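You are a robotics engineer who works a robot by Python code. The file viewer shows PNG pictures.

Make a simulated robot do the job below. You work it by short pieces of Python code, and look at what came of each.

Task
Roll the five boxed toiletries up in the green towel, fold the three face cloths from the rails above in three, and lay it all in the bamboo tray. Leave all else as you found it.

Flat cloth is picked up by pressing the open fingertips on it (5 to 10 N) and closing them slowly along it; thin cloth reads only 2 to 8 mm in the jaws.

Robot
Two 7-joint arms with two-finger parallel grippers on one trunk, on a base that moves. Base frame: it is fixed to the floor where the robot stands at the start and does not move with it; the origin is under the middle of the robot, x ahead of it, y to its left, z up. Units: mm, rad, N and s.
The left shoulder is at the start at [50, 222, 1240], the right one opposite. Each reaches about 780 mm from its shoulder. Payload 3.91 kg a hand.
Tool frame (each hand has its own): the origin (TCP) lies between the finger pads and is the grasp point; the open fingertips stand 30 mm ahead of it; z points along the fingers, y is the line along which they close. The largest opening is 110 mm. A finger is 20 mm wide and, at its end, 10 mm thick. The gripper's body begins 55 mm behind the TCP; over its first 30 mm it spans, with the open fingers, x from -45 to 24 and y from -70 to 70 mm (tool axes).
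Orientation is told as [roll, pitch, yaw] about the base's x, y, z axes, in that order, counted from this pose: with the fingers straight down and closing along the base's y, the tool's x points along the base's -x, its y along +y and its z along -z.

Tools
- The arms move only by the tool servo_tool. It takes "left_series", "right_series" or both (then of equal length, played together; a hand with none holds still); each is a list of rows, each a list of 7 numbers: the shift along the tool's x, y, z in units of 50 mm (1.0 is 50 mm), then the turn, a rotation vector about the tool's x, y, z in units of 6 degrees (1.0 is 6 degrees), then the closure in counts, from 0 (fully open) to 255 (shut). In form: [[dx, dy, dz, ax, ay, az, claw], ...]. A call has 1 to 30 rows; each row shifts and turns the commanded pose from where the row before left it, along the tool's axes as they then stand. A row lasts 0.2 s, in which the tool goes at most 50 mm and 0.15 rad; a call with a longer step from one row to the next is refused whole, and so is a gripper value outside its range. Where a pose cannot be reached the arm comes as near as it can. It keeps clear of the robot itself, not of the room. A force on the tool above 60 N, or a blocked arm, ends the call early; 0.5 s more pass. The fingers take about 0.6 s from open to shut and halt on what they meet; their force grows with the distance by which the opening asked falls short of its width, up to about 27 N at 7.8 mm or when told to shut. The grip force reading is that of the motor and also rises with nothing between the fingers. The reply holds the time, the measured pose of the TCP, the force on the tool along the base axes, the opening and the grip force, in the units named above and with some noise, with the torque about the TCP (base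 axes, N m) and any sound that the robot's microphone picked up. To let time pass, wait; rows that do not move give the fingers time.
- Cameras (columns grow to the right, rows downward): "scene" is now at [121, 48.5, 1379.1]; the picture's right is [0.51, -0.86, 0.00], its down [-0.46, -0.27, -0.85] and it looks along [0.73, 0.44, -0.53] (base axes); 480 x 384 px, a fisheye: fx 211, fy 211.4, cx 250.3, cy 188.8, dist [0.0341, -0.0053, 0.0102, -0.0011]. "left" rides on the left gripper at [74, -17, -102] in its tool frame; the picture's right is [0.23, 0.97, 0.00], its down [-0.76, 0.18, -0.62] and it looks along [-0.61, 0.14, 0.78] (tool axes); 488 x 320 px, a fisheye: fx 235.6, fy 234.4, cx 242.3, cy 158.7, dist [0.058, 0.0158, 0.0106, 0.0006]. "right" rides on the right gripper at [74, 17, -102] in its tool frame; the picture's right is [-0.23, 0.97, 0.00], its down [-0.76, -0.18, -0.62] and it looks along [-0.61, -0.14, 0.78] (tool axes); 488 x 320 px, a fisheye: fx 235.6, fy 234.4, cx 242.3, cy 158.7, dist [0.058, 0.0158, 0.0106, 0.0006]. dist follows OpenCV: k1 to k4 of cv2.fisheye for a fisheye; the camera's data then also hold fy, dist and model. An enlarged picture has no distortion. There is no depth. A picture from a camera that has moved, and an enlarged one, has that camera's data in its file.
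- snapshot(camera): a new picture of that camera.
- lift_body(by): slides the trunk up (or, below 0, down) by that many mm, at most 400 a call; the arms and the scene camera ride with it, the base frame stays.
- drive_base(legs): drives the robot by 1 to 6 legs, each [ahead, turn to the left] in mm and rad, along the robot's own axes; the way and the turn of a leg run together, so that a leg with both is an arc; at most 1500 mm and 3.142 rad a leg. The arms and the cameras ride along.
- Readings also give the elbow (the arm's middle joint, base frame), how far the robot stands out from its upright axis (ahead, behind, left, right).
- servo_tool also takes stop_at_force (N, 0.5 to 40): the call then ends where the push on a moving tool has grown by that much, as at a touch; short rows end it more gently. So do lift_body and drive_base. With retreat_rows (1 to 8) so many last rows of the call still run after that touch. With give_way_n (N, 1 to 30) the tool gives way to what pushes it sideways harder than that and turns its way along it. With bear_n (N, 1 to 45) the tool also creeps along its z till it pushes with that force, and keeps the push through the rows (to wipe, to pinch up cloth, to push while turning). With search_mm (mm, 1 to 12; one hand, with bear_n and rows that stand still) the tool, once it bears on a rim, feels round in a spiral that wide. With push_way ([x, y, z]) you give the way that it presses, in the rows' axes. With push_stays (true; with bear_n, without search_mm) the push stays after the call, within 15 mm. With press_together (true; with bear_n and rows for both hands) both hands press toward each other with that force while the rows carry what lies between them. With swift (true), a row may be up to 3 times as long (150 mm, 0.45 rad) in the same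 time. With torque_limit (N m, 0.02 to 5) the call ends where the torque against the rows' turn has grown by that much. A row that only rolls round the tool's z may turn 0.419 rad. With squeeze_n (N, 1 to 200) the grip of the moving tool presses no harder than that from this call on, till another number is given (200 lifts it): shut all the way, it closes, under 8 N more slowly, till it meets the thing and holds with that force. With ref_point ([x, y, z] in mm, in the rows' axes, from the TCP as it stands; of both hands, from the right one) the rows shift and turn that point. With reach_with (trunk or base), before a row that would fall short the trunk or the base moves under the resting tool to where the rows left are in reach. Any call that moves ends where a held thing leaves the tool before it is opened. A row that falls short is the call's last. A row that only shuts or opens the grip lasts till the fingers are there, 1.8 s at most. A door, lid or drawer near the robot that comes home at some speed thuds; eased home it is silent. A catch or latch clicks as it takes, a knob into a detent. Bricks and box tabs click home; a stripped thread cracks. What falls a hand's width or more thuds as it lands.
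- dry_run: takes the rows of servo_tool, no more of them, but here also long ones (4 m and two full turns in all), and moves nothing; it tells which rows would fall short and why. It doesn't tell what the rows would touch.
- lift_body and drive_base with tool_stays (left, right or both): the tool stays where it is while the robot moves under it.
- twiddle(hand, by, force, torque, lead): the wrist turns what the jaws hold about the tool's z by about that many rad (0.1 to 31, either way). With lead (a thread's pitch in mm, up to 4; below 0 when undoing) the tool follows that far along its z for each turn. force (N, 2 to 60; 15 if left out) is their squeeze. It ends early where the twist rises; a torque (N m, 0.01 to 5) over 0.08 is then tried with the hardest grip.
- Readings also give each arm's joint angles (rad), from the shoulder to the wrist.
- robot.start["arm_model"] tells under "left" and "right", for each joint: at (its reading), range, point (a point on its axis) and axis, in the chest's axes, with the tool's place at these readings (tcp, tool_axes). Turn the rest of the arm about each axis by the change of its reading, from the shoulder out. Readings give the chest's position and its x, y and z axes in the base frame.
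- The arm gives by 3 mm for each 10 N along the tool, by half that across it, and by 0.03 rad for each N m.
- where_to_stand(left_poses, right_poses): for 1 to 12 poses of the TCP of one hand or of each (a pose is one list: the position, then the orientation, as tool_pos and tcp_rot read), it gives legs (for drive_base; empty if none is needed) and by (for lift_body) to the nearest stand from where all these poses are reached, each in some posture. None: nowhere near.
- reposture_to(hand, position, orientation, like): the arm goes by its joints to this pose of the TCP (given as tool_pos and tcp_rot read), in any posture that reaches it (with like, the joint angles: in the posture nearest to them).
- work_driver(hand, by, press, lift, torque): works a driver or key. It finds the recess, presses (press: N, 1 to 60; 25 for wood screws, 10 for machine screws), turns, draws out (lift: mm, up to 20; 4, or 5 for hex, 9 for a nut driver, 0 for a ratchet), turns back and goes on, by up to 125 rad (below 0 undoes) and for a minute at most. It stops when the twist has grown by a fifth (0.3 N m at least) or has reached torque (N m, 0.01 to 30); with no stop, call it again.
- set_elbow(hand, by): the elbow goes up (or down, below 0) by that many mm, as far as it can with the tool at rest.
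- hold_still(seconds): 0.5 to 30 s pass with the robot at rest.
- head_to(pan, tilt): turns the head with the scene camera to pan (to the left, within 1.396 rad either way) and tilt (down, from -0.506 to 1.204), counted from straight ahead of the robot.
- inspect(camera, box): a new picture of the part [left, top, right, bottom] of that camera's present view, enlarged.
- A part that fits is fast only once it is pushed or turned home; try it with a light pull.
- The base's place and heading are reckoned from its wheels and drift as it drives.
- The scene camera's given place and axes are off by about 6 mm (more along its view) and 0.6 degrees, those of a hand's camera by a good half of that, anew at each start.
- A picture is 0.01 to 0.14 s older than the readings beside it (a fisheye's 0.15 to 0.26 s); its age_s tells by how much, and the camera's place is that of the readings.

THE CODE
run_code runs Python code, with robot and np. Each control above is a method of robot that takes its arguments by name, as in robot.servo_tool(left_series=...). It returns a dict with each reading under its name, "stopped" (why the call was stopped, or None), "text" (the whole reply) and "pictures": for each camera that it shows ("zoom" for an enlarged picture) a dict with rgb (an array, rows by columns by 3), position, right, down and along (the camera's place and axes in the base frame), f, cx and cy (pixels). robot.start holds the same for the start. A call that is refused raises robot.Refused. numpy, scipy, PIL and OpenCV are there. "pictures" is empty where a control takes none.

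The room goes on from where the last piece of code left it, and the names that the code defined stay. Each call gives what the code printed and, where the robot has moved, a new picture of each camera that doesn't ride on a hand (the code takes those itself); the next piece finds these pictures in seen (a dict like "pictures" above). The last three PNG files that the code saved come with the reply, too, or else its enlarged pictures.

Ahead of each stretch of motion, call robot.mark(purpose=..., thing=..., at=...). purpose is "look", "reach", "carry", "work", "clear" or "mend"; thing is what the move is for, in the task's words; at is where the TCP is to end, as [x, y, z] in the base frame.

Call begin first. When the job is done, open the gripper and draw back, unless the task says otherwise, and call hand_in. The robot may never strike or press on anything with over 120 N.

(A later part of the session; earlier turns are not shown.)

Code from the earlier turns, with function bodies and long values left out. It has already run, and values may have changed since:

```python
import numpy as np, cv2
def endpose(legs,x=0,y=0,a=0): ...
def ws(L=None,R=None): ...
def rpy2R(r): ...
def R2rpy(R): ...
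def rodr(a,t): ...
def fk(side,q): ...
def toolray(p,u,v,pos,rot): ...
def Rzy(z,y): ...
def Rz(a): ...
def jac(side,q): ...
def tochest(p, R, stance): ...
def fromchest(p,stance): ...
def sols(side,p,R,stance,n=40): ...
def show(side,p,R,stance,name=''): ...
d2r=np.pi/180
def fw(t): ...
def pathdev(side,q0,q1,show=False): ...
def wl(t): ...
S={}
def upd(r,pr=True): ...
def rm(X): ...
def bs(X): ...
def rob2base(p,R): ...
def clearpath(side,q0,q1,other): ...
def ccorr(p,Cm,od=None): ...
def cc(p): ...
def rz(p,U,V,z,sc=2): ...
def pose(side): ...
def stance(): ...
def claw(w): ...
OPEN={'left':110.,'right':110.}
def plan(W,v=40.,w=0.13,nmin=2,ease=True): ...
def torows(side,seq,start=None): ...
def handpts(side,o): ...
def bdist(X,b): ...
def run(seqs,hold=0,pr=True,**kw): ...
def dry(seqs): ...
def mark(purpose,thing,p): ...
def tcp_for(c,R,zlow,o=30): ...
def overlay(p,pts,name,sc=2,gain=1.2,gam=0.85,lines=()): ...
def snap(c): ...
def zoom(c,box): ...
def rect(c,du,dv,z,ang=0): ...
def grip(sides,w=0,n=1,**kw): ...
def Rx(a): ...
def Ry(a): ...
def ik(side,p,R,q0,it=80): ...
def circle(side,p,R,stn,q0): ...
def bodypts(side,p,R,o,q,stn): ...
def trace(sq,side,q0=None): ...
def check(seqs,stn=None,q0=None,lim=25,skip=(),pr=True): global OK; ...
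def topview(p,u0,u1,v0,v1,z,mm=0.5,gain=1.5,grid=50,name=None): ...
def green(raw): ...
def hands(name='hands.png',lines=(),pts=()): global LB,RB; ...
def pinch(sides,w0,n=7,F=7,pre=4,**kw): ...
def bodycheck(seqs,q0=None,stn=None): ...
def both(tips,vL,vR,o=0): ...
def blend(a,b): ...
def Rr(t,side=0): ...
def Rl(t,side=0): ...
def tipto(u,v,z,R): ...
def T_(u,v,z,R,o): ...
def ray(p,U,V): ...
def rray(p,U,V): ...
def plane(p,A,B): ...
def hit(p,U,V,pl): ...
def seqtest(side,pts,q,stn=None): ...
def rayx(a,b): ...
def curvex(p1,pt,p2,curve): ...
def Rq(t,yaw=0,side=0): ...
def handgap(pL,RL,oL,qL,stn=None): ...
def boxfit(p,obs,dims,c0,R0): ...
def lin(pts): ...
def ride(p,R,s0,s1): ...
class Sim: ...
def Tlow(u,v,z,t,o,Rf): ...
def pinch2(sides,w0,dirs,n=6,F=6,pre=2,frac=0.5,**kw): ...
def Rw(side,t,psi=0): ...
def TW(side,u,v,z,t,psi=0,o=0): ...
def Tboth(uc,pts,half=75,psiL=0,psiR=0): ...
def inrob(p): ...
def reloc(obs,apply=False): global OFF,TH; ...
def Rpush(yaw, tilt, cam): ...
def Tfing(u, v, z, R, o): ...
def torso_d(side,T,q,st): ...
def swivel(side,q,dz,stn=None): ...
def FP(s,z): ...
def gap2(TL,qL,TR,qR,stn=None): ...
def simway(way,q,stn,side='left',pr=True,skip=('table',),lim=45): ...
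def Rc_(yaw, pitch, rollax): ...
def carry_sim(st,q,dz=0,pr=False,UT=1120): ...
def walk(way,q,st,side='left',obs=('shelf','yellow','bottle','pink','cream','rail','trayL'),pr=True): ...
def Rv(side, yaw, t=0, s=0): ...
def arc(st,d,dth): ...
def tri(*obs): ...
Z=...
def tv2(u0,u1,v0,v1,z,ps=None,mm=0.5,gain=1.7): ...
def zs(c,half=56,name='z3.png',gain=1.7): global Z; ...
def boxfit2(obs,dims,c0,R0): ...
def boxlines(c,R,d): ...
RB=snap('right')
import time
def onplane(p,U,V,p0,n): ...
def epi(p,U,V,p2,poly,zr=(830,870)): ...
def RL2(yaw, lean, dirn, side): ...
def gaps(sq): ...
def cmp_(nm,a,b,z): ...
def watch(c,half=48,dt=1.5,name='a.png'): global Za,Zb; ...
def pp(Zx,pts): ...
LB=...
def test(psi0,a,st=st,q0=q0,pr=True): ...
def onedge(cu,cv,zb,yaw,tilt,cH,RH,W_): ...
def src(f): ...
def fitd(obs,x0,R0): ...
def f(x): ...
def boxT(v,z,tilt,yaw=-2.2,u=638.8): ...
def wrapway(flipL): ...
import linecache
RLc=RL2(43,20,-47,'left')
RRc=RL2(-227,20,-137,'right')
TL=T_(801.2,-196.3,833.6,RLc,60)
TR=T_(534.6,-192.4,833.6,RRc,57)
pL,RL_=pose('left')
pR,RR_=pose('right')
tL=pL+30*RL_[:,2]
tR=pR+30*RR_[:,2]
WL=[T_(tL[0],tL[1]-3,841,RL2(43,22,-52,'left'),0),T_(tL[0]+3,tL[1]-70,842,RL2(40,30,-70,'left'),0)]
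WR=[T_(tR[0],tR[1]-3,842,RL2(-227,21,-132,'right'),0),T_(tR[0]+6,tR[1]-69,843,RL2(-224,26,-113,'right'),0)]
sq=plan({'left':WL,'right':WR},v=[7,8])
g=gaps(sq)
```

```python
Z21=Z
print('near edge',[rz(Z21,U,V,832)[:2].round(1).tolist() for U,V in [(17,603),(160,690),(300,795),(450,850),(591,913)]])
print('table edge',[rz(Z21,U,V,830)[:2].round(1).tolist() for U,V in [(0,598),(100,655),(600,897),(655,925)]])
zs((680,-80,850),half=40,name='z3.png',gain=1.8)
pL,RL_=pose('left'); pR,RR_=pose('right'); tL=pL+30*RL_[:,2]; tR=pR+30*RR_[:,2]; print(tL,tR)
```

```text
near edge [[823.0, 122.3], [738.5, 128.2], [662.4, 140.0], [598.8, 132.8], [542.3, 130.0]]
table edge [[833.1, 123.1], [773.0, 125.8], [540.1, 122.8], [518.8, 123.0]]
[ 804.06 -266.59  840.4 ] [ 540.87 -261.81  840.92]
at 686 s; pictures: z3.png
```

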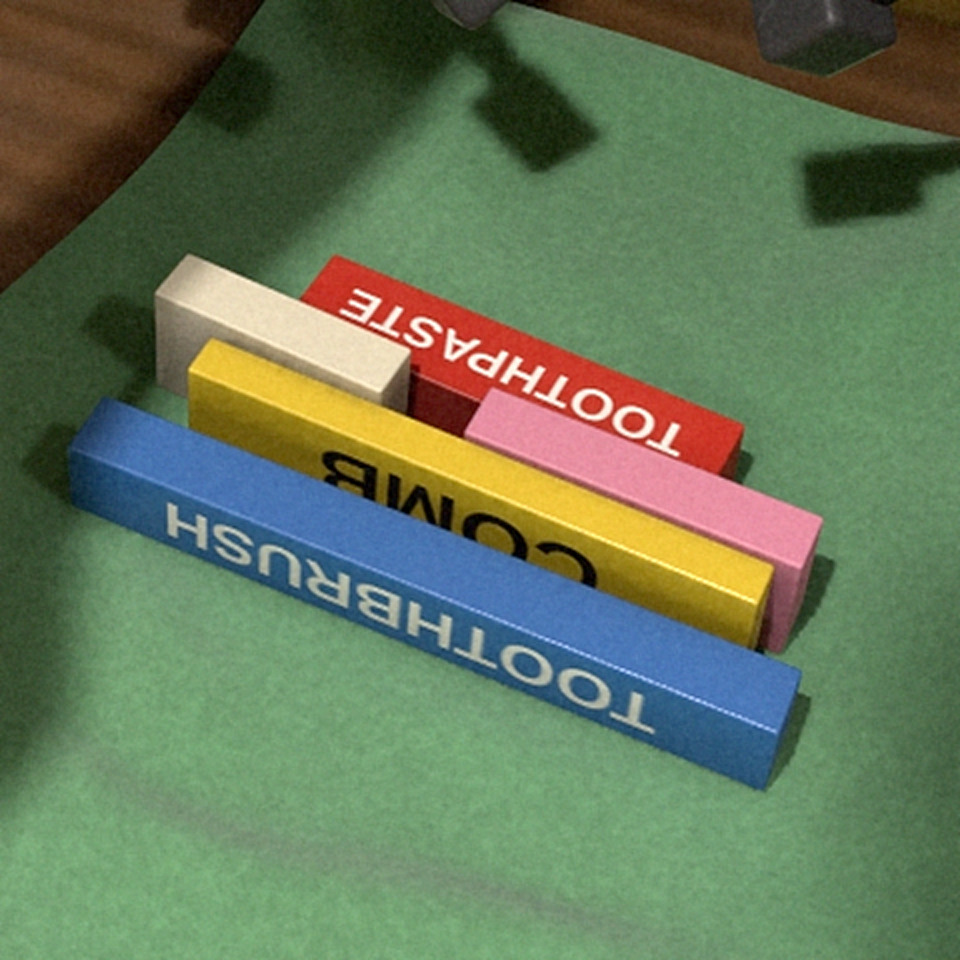

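```python
P={}
for nm,U,V,z in [('tbN-',783,732,854),('tbN+',68,449,854),('tbF-',801,670,854),('tbF+',108,396,854),('cmN-',755,603,865),('cmN+',189,364,865),('capF-',824,519,865),('capF+',493,388,865),('soapF+',190,254,867),('soapF-',411,352,867),('tpF-',744,425,855.5),('tpF+',334,256,855.5)]:
    P[nm]=rz(Z,U,V,z); print(nm,P[nm].round(1))
def invol(prof,L,ang):
    # string of length L wound over the convex profile (list of (v,z)); free direction ang (deg from -v toward +z)
    rem=L; p=np.array(prof[0],float)
    for q in prof[1:]:
        d=np.array(q)-p; a=np.degrees(np.arctan2(d[1],-d[0]))%360
        if ang>a: rem-=np.linalg.norm(d); p=np.array(q,float)
        else: break
    return p+rem*np.array([-np.cos(ang*d2r),np.sin(ang*d2r)]),rem
profL=[(P['tpF+'][1],833),(P['tpF+'][1]-2,857),(P['soapF+'][1],869),(P['cmN+'][1],867),(P['tbN+'][1]+2,856),(P['tbN+'][1]+2,833)]
profR=[(P['tpF-'][1],833),(P['tpF-'][1]-2,857),(P['capF-'][1],867),(P['cmN-'][1],867),(P['tbN-'][1]+2,856),(P['tbN-'][1]+2,833)]
LL=P['tpF+'][1]-tL[1]; LR=P['tpF-'][1]-tR[1]; print(LL,LR)
for a in(10,30,50,70,90,110,130,150,170,190,210,230): print(a,invol(profL,LL,a)[0].round(),invol(profR,LR,a)[0].round())
```

```text
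tbN- [595.3 -36.  854. ]
tbN+ [765.8 -40.7 854. ]
tbF- [595.7 -52.5 854. ]
tbF+ [764.6 -59.  854. ]
cmN- [608.5 -56.7 865. ]
cmN+ [747.2 -67.3 865. ]
capF- [600.5 -85.  865. ]
capF+ [679.8 -90.3 865. ]
soapF+ [761.5 -98.2 867. ]
soapF- [700.6 -91.  867. ]
tpF- [ 624.5 -112.4  855.5]
tpF+ [ 733.2 -122.9  855.5]
143.66320483800314 149.4455695683711
10 [-264.  858.] [-260.  859.]
30 [-247.  905.] [-242.  908.]
50 [-215.  943.] [-208.  947.]
70 [-172.  968.] [-163.  973.]
90 [-125.  977.] [-114.  982.]
110 [-84. 969.] [-71. 975.]
130 [-48. 949.] [-34. 953.]
150 [-21. 917.] [ -6. 920.]
170 [ -9. 885.] [  8. 883.]
190 [ -9. 857.] [  8. 856.]
210 [-14. 842.] [  1. 836.]
230 [-20. 834.] [ -8. 825.]
at 686 s; pictures: none, as the robot has not moved
```

```python
WL=[T_(803.5,-263,847,RL2(40,30,-71,'left'),0),T_(802,-225,888,RL2(30,26,-78,'left'),0),T_(800,-178,930,RL2(15,17,-85,'left'),0),T_(798,-130,950,RL2(0,8,-90,'left'),0),
    T_(796,-82,940,RL2(-15,2,-90,'left'),0),T_(794,-48,912,RL2(-28,0,-90,'left'),0),T_(793,-32,879,RL2(-38,0,-90,'left'),0),T_(792,-28,851,RL2(-43,0,-90,'left'),0)]
WR=[T_(542,-258,848,RL2(-224,27,-112,'right'),0),T_(545,-217,888,RL2(-212,24,-104,'right'),0),T_(549,-169,932,RL2(-197,15,-96,'right'),0),T_(552,-120,953,RL2(-181,7,-90,'right'),0),
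    T_(555,-70,944,RL2(-166,2,-90,'right'),0),T_(558,-34,915,RL2(-152,0,-90,'right'),0),T_(560,-16,881,RL2(-142,0,-90,'right'),0),T_(561,-12,851,RL2(-137,0,-90,'right'),0)]
sq=plan({'left':WL,'right':WR},v=[7,16,17,17,16,14,12,9],w=0.11); r_=check(sq); g=gaps(sq); print(g)
if OK and g[0]>12:
    mark('work','green towel',WL[-1][0]); run(sq,hold=1)
    time.sleep(0.3); zs((670,-50,840),half=70,name='z3.png',gain=1.8); hands()
```

```text
left rows 26 ikerr 0.0 margin 0.3 J 6 q [1.22, 0.57, -1.38, 1.58, 1.27, -1.57, -0.04] elbow [ 966.  202. 1077.]
     {('tip', 'table'): (6.1, 0), ('flange', 'cream'): (23.4, 2), ('bar', 'cream'): (14.0, 3), ('box', 'cream'): (17.2, 4)}
right rows 26 ikerr 0.0001 margin 0.39 J 6 q [1.36, 0.52, -1.63, 1.84, 1.35, -1.46, 0.85] elbow [ 275.    0. 1106.]
     {('tip', 'table'): (7.5, 0), ('flange', 'cream'): (18.1, 0), ('neck', 'cream'): (18.1, 0), ('wrist', 'cream'): (19.3, 0), ('bar', 'cream'): (12.2, 3), ('box', 'cream'): (23.7, 4)}
(56, 'cam', 'cam')
t=691.3 stopped=None base=[182.7, 619.5, -0.689] chest z=1164.4
left: p=[792.07 -27.8  880.9 ] z=[-0.0, 0.0, -1.0] y=[0.73, -0.68, -0.0] F=[-3.95  1.34  2.8 ] open=2.4 gf=17.5 elbow=[ 967.  202. 1079.]
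     q=[1.22, 0.57, -1.39, 1.57, 1.28, -1.56, -0.04]
right: p=[561.33 -11.75 880.8 ] z=[0.0, -0.0, -1.0] y=[0.73, 0.68, 0.0] F=[3.08 0.88 1.  ] open=3.2 gf=19.6 elbow=[ 275.   -1. 1110.]
     q=[1.37, 0.53, -1.65, 1.84, 1.35, -1.44, 0.86]
  | left joints allow a turn about the tool's z of: [2.967, -3.316] | right joints allow a turn about the tool's z of: [2.443, -3.84] | stops so far: 2
   err {'left': [0.1, 0.2, -0.1], 'right': [0.3, 0.3, -0.2]}
at 691 s; pictures: scene, z3.png, hands.png
```

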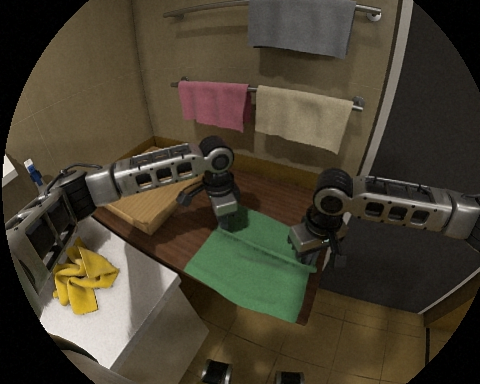

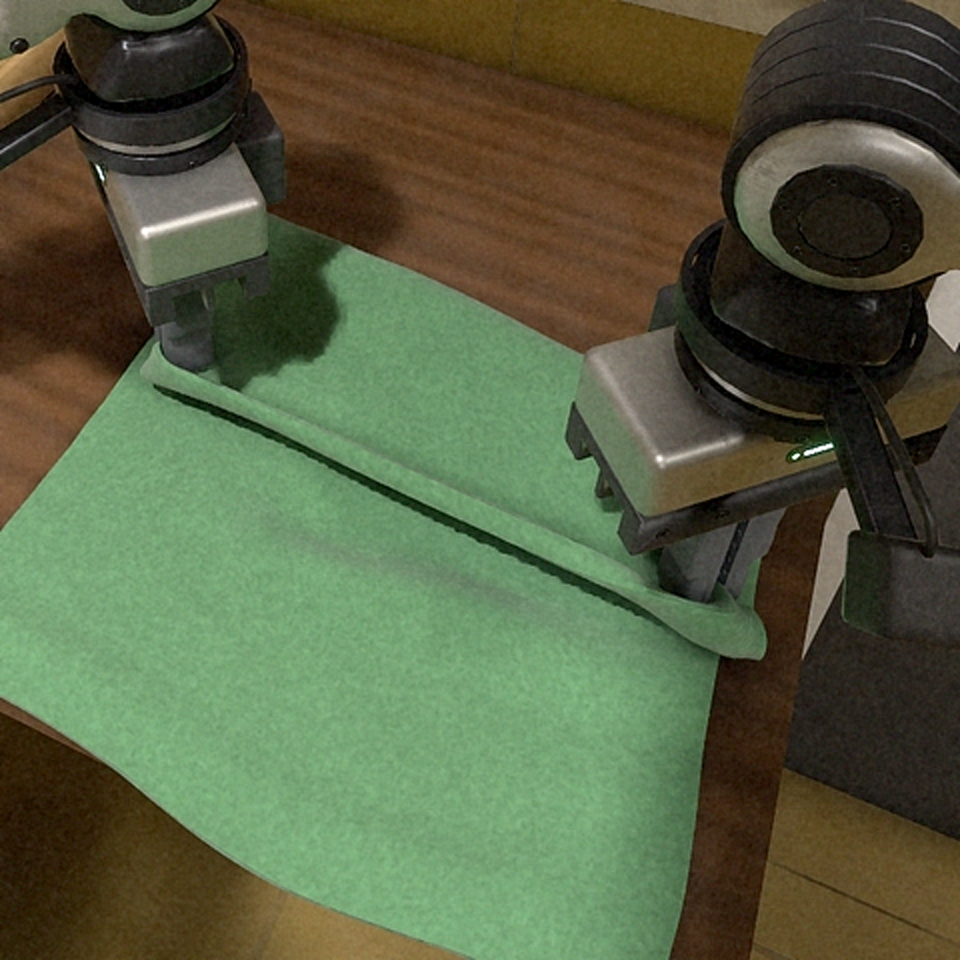

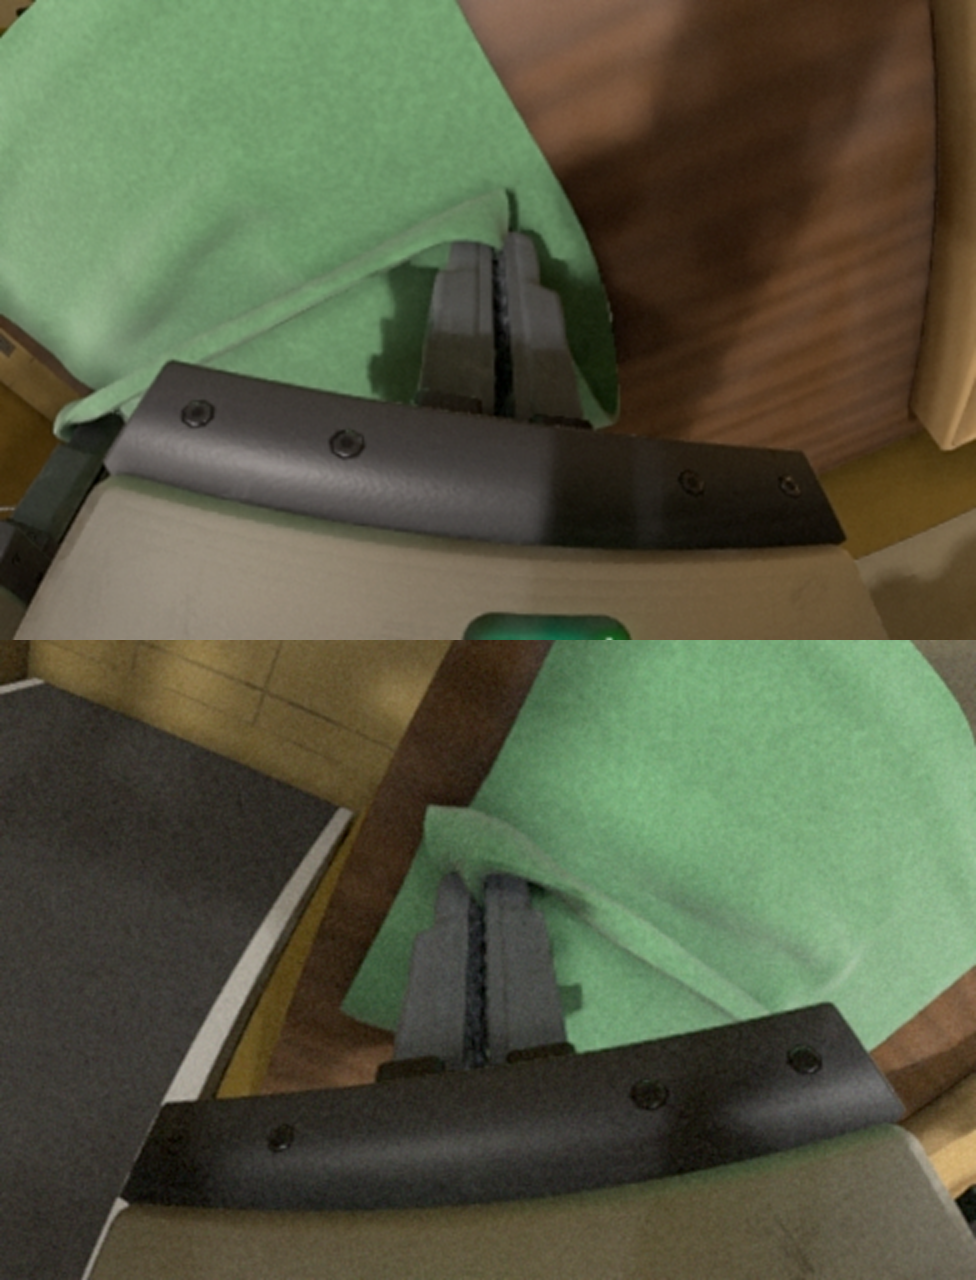

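```python
Z22=Z
for z in(845,855,865): print('far boundary',z,[rz(Z22,U,V,z)[:2].round(1).tolist() for U,V in [(272,216),(340,243),(420,273),(500,312),(583,352)]])
print('hem front',[rz(Z22,U,V,845)[:2].round(1).tolist() for U,V in [(155,383),(300,443),(450,517),(600,587),(760,658)]])
print('right far end',rz(RB,342,370,840).round(1),'left far end',rz(LB,615,422,840).round(1))
print('near edge',[rz(Z22,U,V,832)[:2].round(1).tolist() for U,V in [(0,697),(110,765),(250,870),(400,935)]])
```

```text
far boundary 845 [[800.4, -128.1], [761.3, -125.2], [717.9, -123.0], [674.7, -115.6], [632.8, -108.6]]
far boundary 855 [[795.5, -119.1], [757.2, -116.2], [714.8, -114.0], [672.7, -106.8], [631.7, -100.0]]
far boundary 865 [[790.6, -110.0], [753.2, -107.2], [711.8, -105.1], [670.6, -98.0], [630.6, -91.4]]
hem front [[799.5, -12.6], [727.7, -10.9], [657.8, -4.2], [595.0, 0.2], [534.3, 3.2]]
right far end [540.4 -96.8 840. ] left far end [ 794.6 -146.7  840. ]
near edge [[783.2, 126.1], [733.7, 129.8], [673.5, 139.0], [621.2, 135.9]]
at 691 s; pictures: none, as the robot has not moved
```

```python
pL,RL_=pose('left'); pR,RR_=pose('right'); tL=pL+30*RL_[:,2]; tR=pR+30*RR_[:,2]
run({'left':[T_(tL[0]-1,tL[1]+1,846,RL_,0),T_(tL[0]-2,tL[1]+2,843,RL_,0),T_(tL[0]-2,tL[1]+2,843,RL_,16),T_(tL[0]-2,tL[1]+2,844,RL_,20)],
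     'right':[T_(tR[0]+1,tR[1]+1,846,RR_,0),T_(tR[0]+2,tR[1]+2,843,RR_,0),T_(tR[0]+2,tR[1]+2,843,RR_,16),T_(tR[0]+2,tR[1]+2,844,RR_,20)]},pr=False)
RLv=Rv('left',-92,0,0); RRv=Rv('right',-92,0,0)
WL=[T_(tL[0]-2,tL[1]+1,882,RL_,24),T_(788,35,897,Rv('left',-68,0,0),28),T_(786,90,880,RLv,28),T_(786,97,858,RLv,28)]
WR=[T_(tR[0]+2,tR[1]+1,882,RR_,24),T_(574,45,897,Rv('right',-114,0,0),28),T_(584,94,880,RRv,28),T_(585,101,858,RRv,28)]
sq=plan({'left':WL,'right':WR},v=[16,32,30,14]); r_=check(sq); g=gaps(sq); print(g)
if OK and g[0]>12:
    mark('reach','green towel',tipto(786,97,833,RLv)); run(sq,hold=1)
    time.sleep(0.3); zs((680,0,840),half=80,name='z3.png',gain=1.8); hands()
```

```text
left rows 13 ikerr 0.0 margin 0.36 J 6 q [1.19, 0.85, -1.45, 2.13, 1.27, -1.56, -0.6] elbow [1018.  268. 1088.]
     {('tip', 'table'): (22.4, 0), ('elbow', 'shelf'): (-6.3, 9)}
right rows 13 ikerr 0.0 margin 0.4 J 4 q [1.39, 0.38, -1.72, 2.11, 1.31, -1.48, 0.48] elbow [ 319.   -6. 1110.]
     {('tip', 'table'): (22.9, 0)}
(109, 'wrist', 'wrist')
at 693 s; pictures: scene
```

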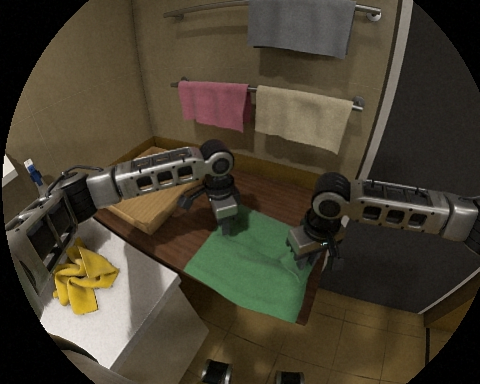

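```python
qL=swivel('left',np.array(S['left_joint angles']),-40); 
sq=plan({'left':WL,'right':WR},v=[16,32,30,14]); r_=check(sq,q0={'left':qL,'right':np.array(S['right_joint angles'])},lim=40); ok1=OK
if ok1:
    mark('reach','green towel',tipto(786,97,833,RLv))
    upd(robot.set_elbow(hand='left',by=-40),False)
    sq=plan({'left':WL,'right':WR},v=[16,32,30,14]); r_=check(sq,lim=40); g=gaps(sq); print(g)
    if OK and g[0]>12:
        run(sq,hold=1)
        time.sleep(0.3); zs((680,0,840),half=80,name='z3.png',gain=1.8); hands()
```

```text
left rows 13 ikerr 0.0 margin 0.2 J 6 q [0.96, 0.82, -1.19, 2.13, 1.18, -1.71, -0.66] elbow [1007.  279. 1046.]
     {('tip', 'table'): (22.4, 0), ('elbow', 'shelf'): (38.5, 9)}
right rows 13 ikerr 0.0 margin 0.4 J 4 q [1.39, 0.38, -1.72, 2.11, 1.31, -1.48, 0.48] elbow [ 319.   -6. 1110.]
     {('tip', 'table'): (22.9, 0)}
left rows 13 ikerr 0.0 margin 0.23 J 6 q [1.0, 0.83, -1.23, 2.13, 1.2, -1.68, -0.65] elbow [1010.  278. 1053.]
     {('tip', 'table'): (22.2, 0), ('elbow', 'shelf'): (30.7, 9)}
right rows 13 ikerr 0.0 margin 0.4 J 4 q [1.39, 0.38, -1.72, 2.11, 1.31, -1.48, 0.48] elbow [ 319.   -6. 1110.]
     {('tip', 'table'): (22.8, 0)}
(109, 'wrist', 'wrist')
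t=696.9 stopped=None base=[182.7, 619.5, -0.689] chest z=1163.9
left: p=[786.19  97.27 887.5 ] z=[0.0, -0.0, -1.0] y=[-0.04, -1.0, 0.0] F=[-1.31  0.57  2.4 ] open=26.5 gf=0.0 elbow=[1009.  278. 1051.]
     q=[0.99, 0.82, -1.23, 2.13, 1.18, -1.69, -0.65]
right: p=[584.46 100.79 887.3 ] z=[0.0, 0.0, -1.0] y=[0.03, 1.0, 0.0] F=[-0.86  0.86 -1.  ] open=29.2 gf=0.1 elbow=[ 319.   -6. 1109.]
     q=[1.38, 0.38, -1.71, 2.11, 1.31, -1.48, 0.48]
  | left joints allow a turn about the tool's z of: [2.443, -3.84] | right joints allow a turn about the tool's z of: [2.618, -3.491] | stops so far: 2
   err {'left': [0.2, 0.3, -0.5], 'right': [-0.5, -0.2, -0.7]}
at 697 s; pictures: scene, z3.png, hands.png
```

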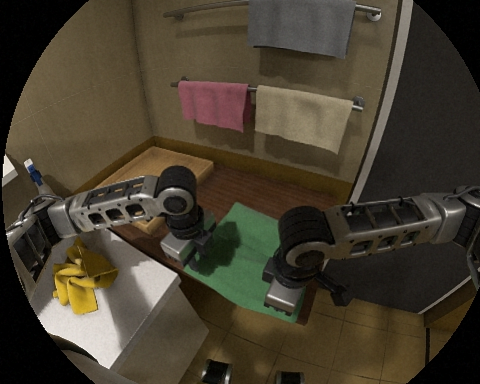

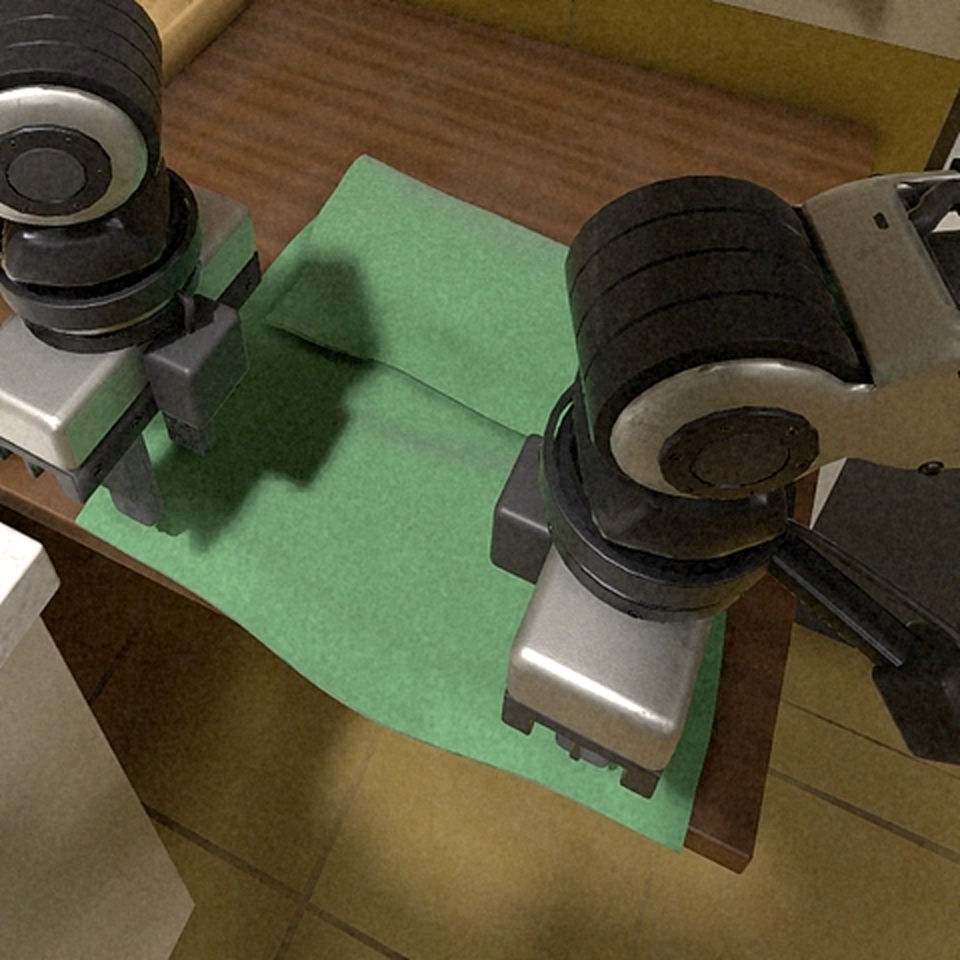

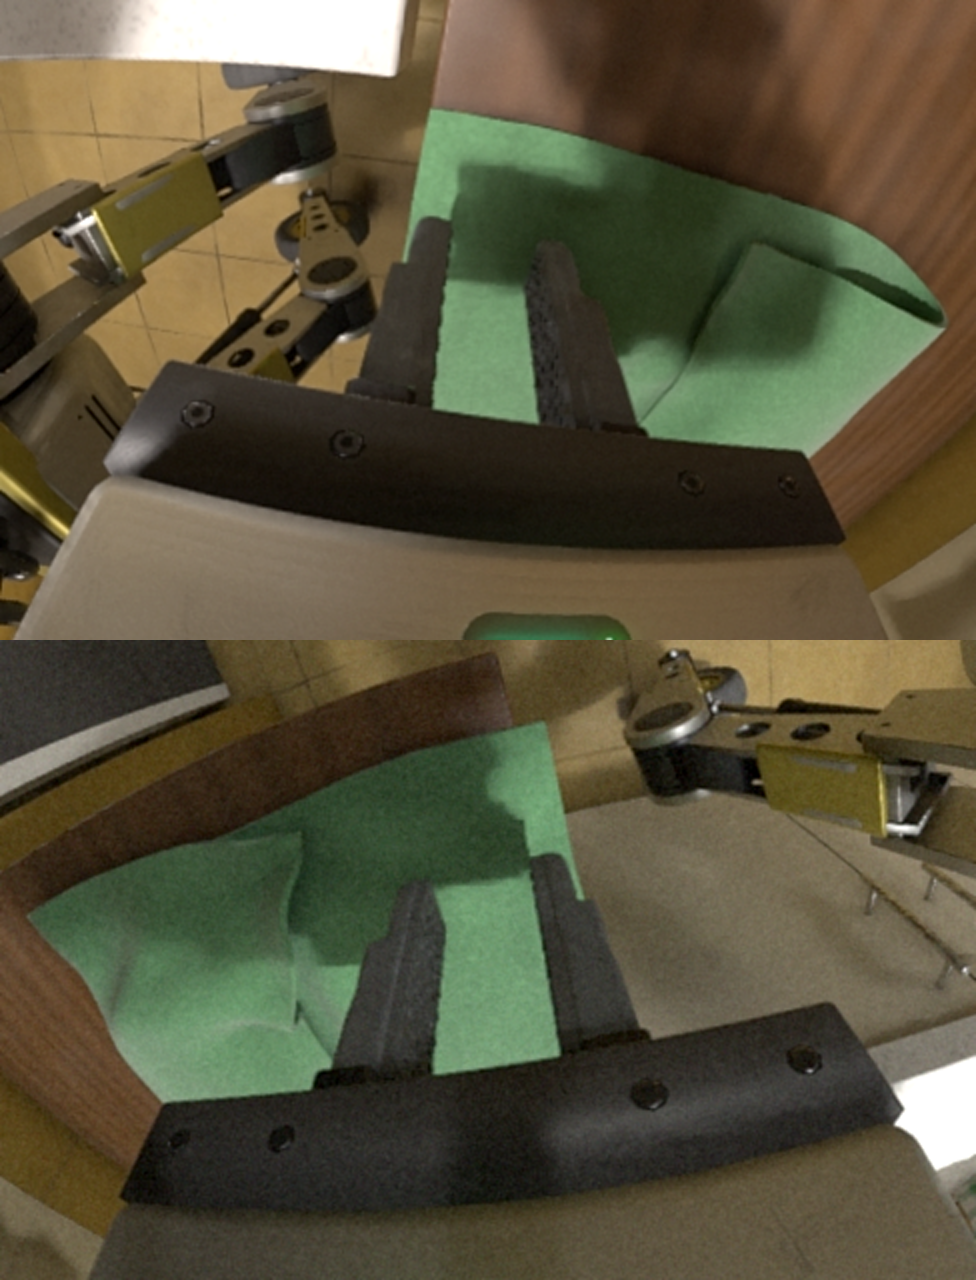

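```python
Z23=Z
print('inner edge scene',[rz(Z23,U,V,838)[:2].round(1).tolist() for U,V in [(267,320),(330,347),(400,371),(470,408),(527,437)]])
print('inner corner L',rz(LB,752,242,840).round(1),'R',rz(RB,300,193,840).round(1),rz(RB,297,385,840).round(1))
print('far end L',tri((Z23,364,155),(LB,944,326)),'R',rz(RB,28,277,838).round(1))
for z in(845,860): print('far boundary',z,[rz(Z23,U,V,z)[:2].round(1).tolist() for U,V in [(364,155),(430,180),(500,213),(565,243)]],[rz(RB,U,V,z)[:2].round(1).tolist() for U,V in [(80,332),(105,385),(125,425),(160,463)]],[rz(LB,U,V,z)[:2].round(1).tolist() for U,V in [(880,388),(808,455)]])
print('near edge L',[rz(LB,U,V,832)[:2].round(1).tolist() for U,V in [(430,109),(405,260)]],'table',[rz(LB,U,V,830)[:2].round(1).tolist() for U,V in [(449,10),(433,100)]])
print('near edge R',[rz(RB,U,V,832)[:2].round(1).tolist() for U,V in [(545,82),(567,210)]],'table',[rz(RB,U,V,830)[:2].round(1).tolist() for U,V in [(499,15),(511,82)]])
print('side L',[rz(LB,U,V,832)[:2].round(1).tolist() for U,V in [(540,125),(650,157),(770,195),(870,235)]],'side R',[rz(RB,U,V,832)[:2].round(1).tolist() for U,V in [(430,108),(330,145),(230,190)]])
```

```text
inner edge scene [[800.9, -6.6], [762.2, -5.4], [722.7, -7.4], [682.0, -2.4], [650.9, 0.8]]
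inner corner L [801.2  -5.5 840. ] R [553.2  44.  840. ] [639.7  -5.6 840. ]
far end L (array([ 797.7, -115.8,  864.6]), np.float64(1.1)) R [ 541.5 -119.5  838. ]
far boundary 845 [[808.7, -135.2], [762.6, -132.5], [714.4, -124.9], [672.6, -118.7]] [[576.2, -103.0], [611.1, -119.5], [642.8, -135.1], [680.6, -139.6]] [[739.8, -138.5], [677.7, -129.1]]
far boundary 860 [[801.0, -121.3], [756.6, -118.7], [710.0, -111.4], [669.6, -105.5]] [[569.3, -79.2], [600.5, -94.0], [628.9, -108.0], [662.7, -112.0]] [[752.3, -112.5], [696.7, -104.0]]
near edge L [[821.6, 122.7], [761.6, 124.9]] table [[854.1, 121.7], [824.4, 122.3]]
near edge R [[541.9, 133.1], [588.9, 131.5]] table [[518.2, 124.2], [539.8, 122.6]]
side L [[822.9, 85.9], [820.7, 45.0], [819.4, -9.3], [816.7, -71.5]] side R [[540.7, 95.3], [542.4, 58.3], [545.0, 13.2]]
at 697 s; pictures: none, as the robot has not moved
```

```python
Zr=zoom('right',[0,70,200,250]); overlay(Zr,[],'a.png',gain=1.6)
Zl=zoom('left',[290,80,488,250]); overlay(Zl,[],'b.png',gain=1.6)
zs((720,-20,840),half=36,name='z3.png',gain=1.8);
```

```text
at 697 s; pictures: a.png, b.png, z3.png
```

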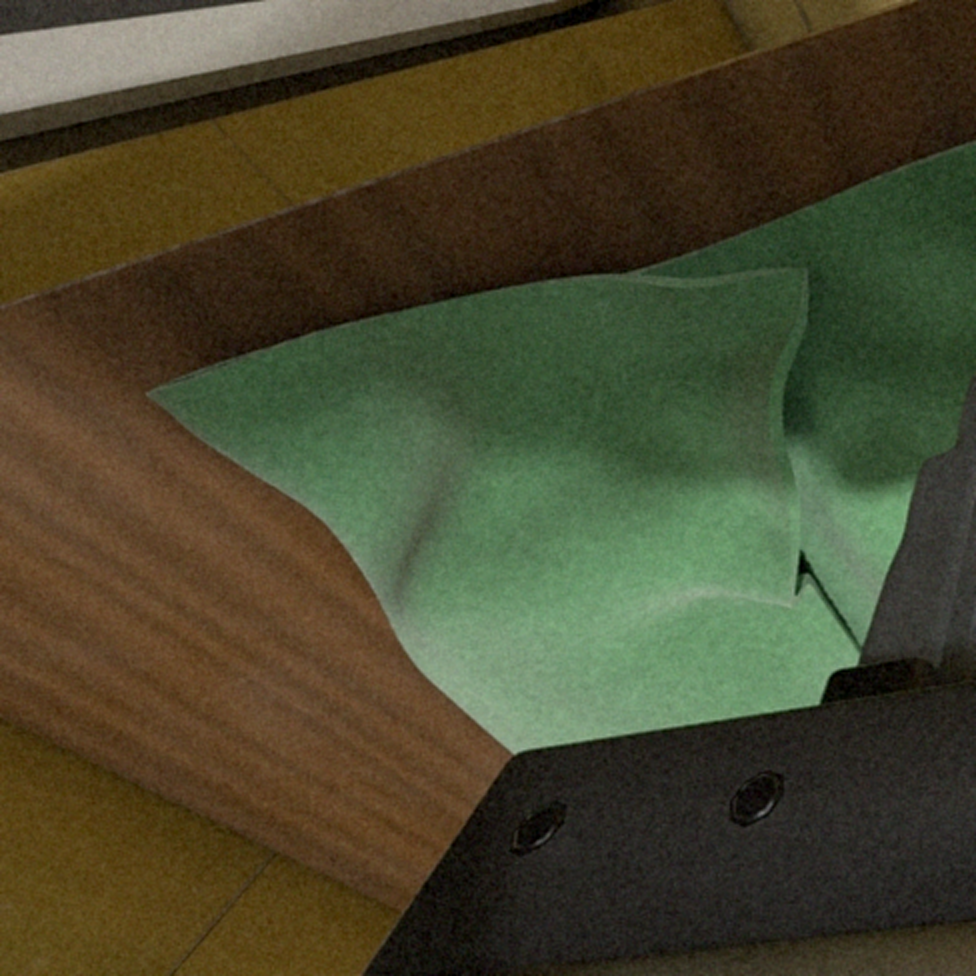

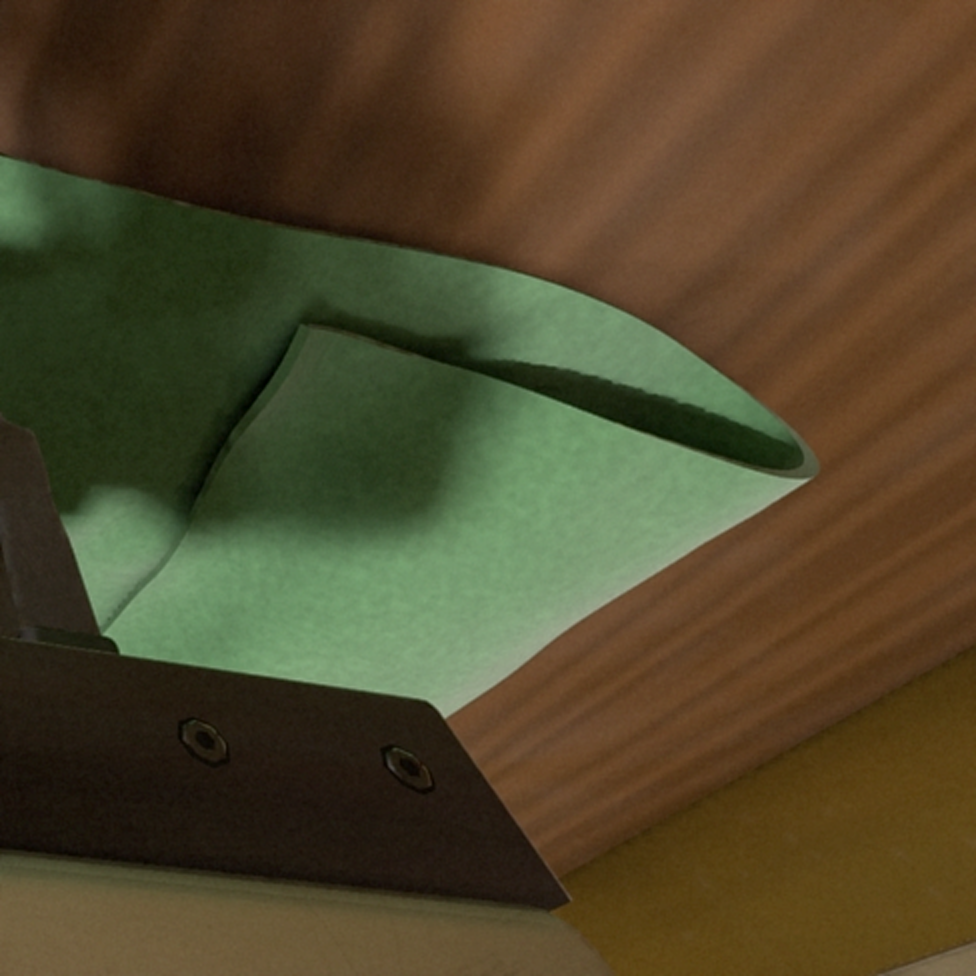

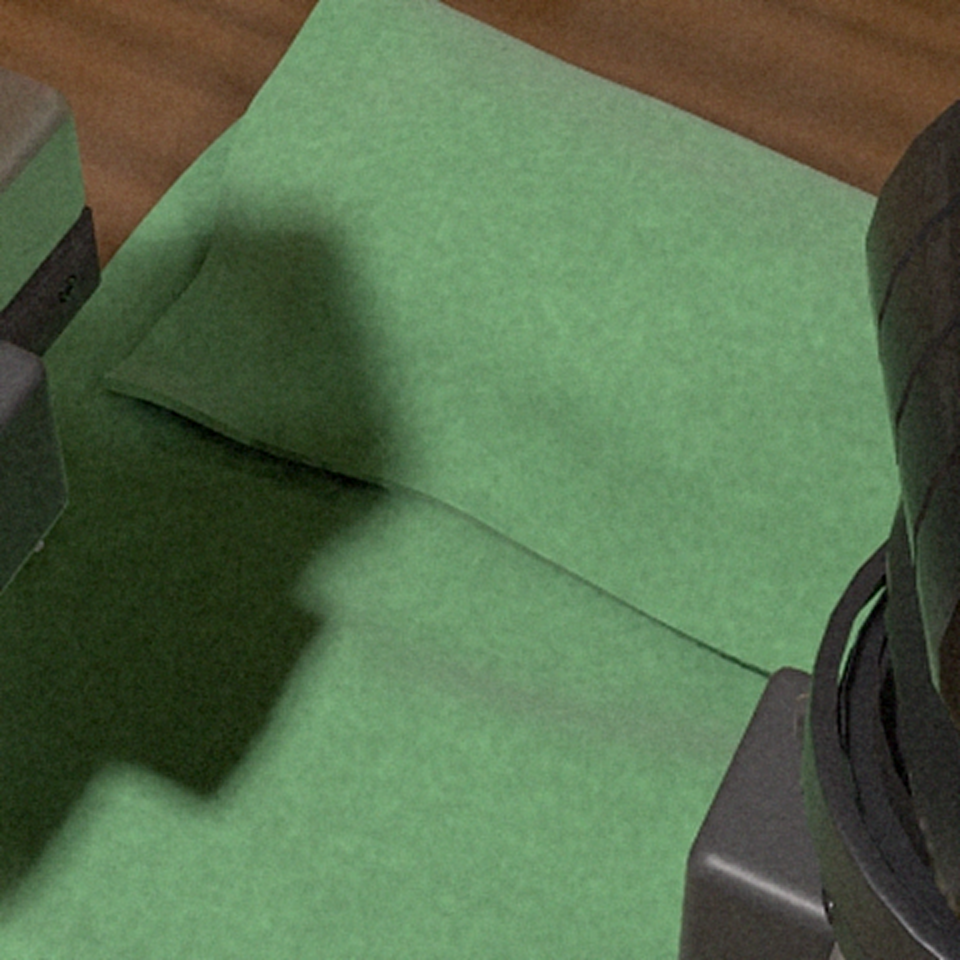

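```python
RLt=RL2(-92,2.5,-92,'left'); RRt=RL2(-92,2.5,-92,'right')
WL=[T_(765,60,858,RLt,24),T_(743,27,850,RLt,24)]
WR=[T_(604,70,858,RRt,22),T_(623,42,850,RRt,20)]
sq=plan({'left':WL,'right':WR},v=[22,18]); r_=check(sq,lim=30); g=gaps(sq); print(g)
s2={'left':lin([WL[-1],T_(743,26,832,RLt,24),T_(742,-6,832,RLt,88)]),'right':lin([WR[-1],T_(623,42,832,RRt,20),T_(622,2,832,RRt,100)])}; check(s2,q0=r_)
print(gap2(s2['left'][-1],check(s2,q0=r_,pr=False)['left'],s2['right'][-1],check(s2,q0=r_,pr=False)['right']))
```

```text
left rows 6 ikerr 0.0 margin 0.32 J 6 q [1.05, 0.58, -1.26, 1.88, 1.12, -1.68, -0.67] elbow [ 964.  221. 1039.]
     {('tip', 'table'): (19.0, 5)}
right rows 6 ikerr 0.0 margin 0.43 J 4 q [1.4, 0.29, -1.7, 1.85, 1.32, -1.45, 0.31] elbow [ 344.   -7. 1111.]
     {('tip', 'table'): (19.1, 5)}
(29, 'wrist', 'wrist')
left rows 3 ikerr 0.0 margin 0.37 J 6 q [1.05, 0.5, -1.27, 1.71, 1.1, -1.63, -0.75] elbow [ 947.  206. 1036.]
     {('tip', 'table'): (-0.4, 1), ('fing', 'table'): (24.4, 1)}
right rows 3 ikerr 0.0 margin 0.58 J 6 q [1.38, 0.31, -1.72, 1.71, 1.31, -1.4, 0.17] elbow [ 339.   -6. 1106.]
     {('tip', 'table'): (-0.6, 2), ('fing', 'table'): (24.2, 2)}
(28, 'wrist', 'wrist')
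at 697 s; pictures: none, as the robot has not moved
```

```python
mark('reach','green towel',tipto(743,26,833,RLt)); run(sq,hold=1)
time.sleep(0.3); zs((680,-20,840),half=60,name='z3.png',gain=1.8); hands()
```

```text
t=699.2 stopped=None base=[182.7, 619.5, -0.689] chest z=1163.9
left: p=[743.44  29.26 879.9 ] z=[-0.0, -0.04, -1.0] y=[-0.04, -1.0, 0.04] F=[ 0.52  1.59 -0.8 ] open=23.5 gf=0.0 elbow=[ 964.  221. 1039.]
     q=[1.04, 0.58, -1.26, 1.88, 1.12, -1.68, -0.67]
right: p=[623.29  43.58 880.  ] z=[-0.01, -0.04, -1.0] y=[0.03, 1.0, -0.04] F=[-0.41  1.15 -0.4 ] open=21.3 gf=0.1 elbow=[ 344.   -6. 1109.]
     q=[1.39, 0.29, -1.7, 1.84, 1.32, -1.47, 0.31]
  | left joints allow a turn about the tool's z of: [2.443, -3.84] | right joints allow a turn about the tool's z of: [2.967, -3.316] | stops so far: 2
   err {'left': [0.4, 1.0, -0.1], 'right': [0.2, 0.3, 0.0]}
at 699 s; pictures: scene, z3.png, hands.png
```

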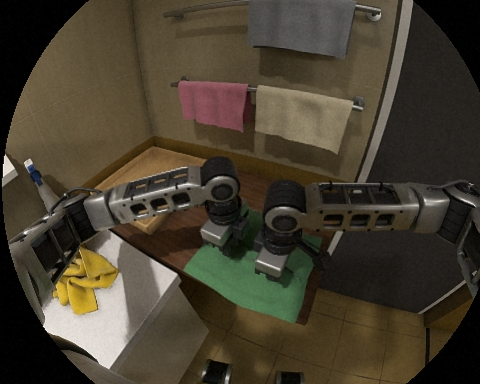

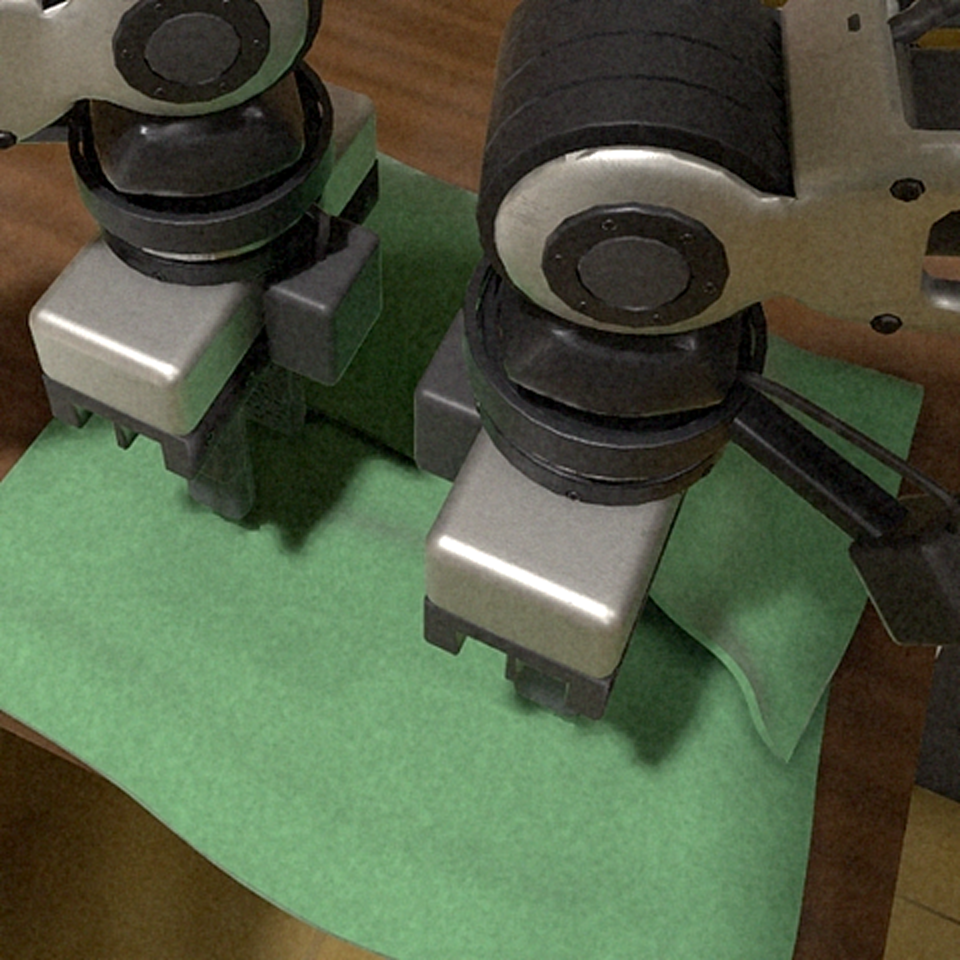

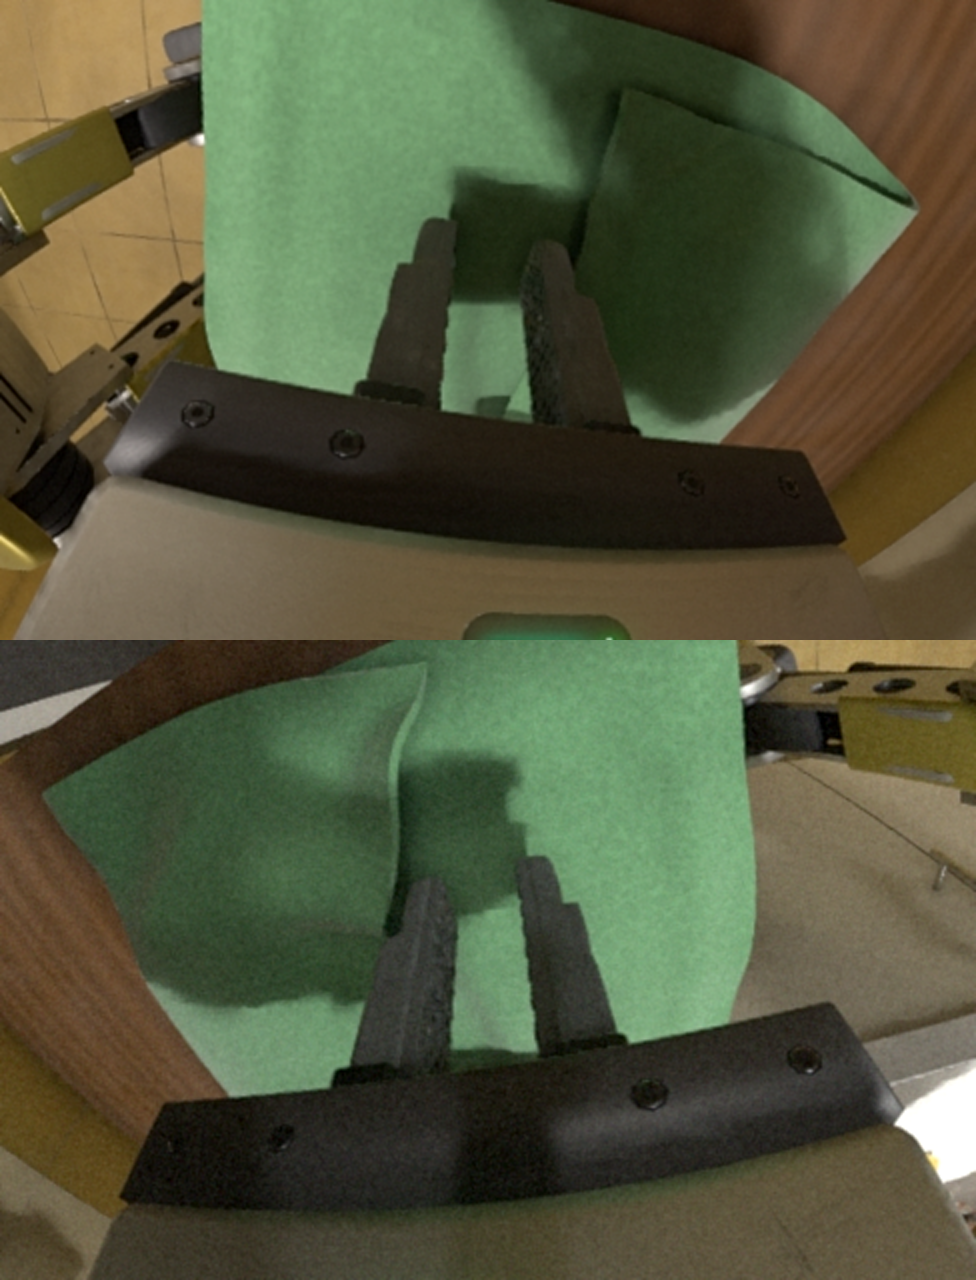

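```python
print('R corner',tri((RB,427,22),(Z,789,763)),'pleat',tri((RB,385,296),(Zr,797,603)),'L corner',tri((LB,624,88),(Zl,303,324)))
print('hem R',[rz(RB,U,V,845)[:2].round(1).tolist() for U,V in [(398,140),(398,210),(390,270)]],'hem L',[rz(LB,U,V,840)[:2].round(1).tolist() for U,V in [(590,200),(578,262)]])
print('far ends',tri((RB,42,155),(Z,922,385)),rz(LB,917,208,864).round(1))
sq=plan({'left':[T_(743,26,834.5,RLt,24)],'right':[T_(623,42,834.5,RRt,21)]},v=8); check(sq,pr=False)
if OK:
    mark('work','green towel',tipto(743,26,832,RLt)); run(sq,pr=False)
    r=robot.servo_tool(left_series=[[0,0,0,0,0,0,claw(24)]]*5,right_series=[[0,0,0,0,0,0,claw(21)]]*5,bear_n=6); upd(r)
    time.sleep(0.3); hands()
```

```text
R corner (array([553.2,  45.3, 838.8]), np.float64(0.8)) pleat (array([624.2,  10.7, 861.1]), np.float64(0.1)) L corner (array([800.7,  -3.5, 840. ]), np.float64(0.4))
hem R [[581.9, 27.9], [603.7, 19.9], [624.5, 8.9]] hem L [[762.2, -3.7], [737.9, -6.9]]
far ends (array([539.9, -97.2, 852.3]), np.float64(1.4)) [ 798.3 -115.2  864. ]
t=701.5 stopped=None base=[182.7, 619.5, -0.689] chest z=1163.9
left: p=[743.34  26.88 862.  ] z=[0.0, -0.04, -1.0] y=[-0.04, -1.0, 0.04] F=[0.58 1.67 6.7 ] open=23.5 gf=0.1 elbow=[ 961.  224. 1032.]
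     q=[1.02, 0.57, -1.28, 1.85, 1.09, -1.64, -0.69]
right: p=[622.84  43.65 863.4 ] z=[-0.0, -0.05, -1.0] y=[0.03, 1.0, -0.05] F=[-0.77  0.3   5.2 ] open=21.1 gf=0.0 elbow=[ 344.   -5. 1100.]
     q=[1.36, 0.29, -1.72, 1.83, 1.28, -1.44, 0.31]
  | left joints allow a turn about the tool's z of: [2.443, -4.014] | right joints allow a turn about the tool's z of: [2.967, -3.316] | stops so far: 2
at 702 s; pictures: scene, hands.png
```

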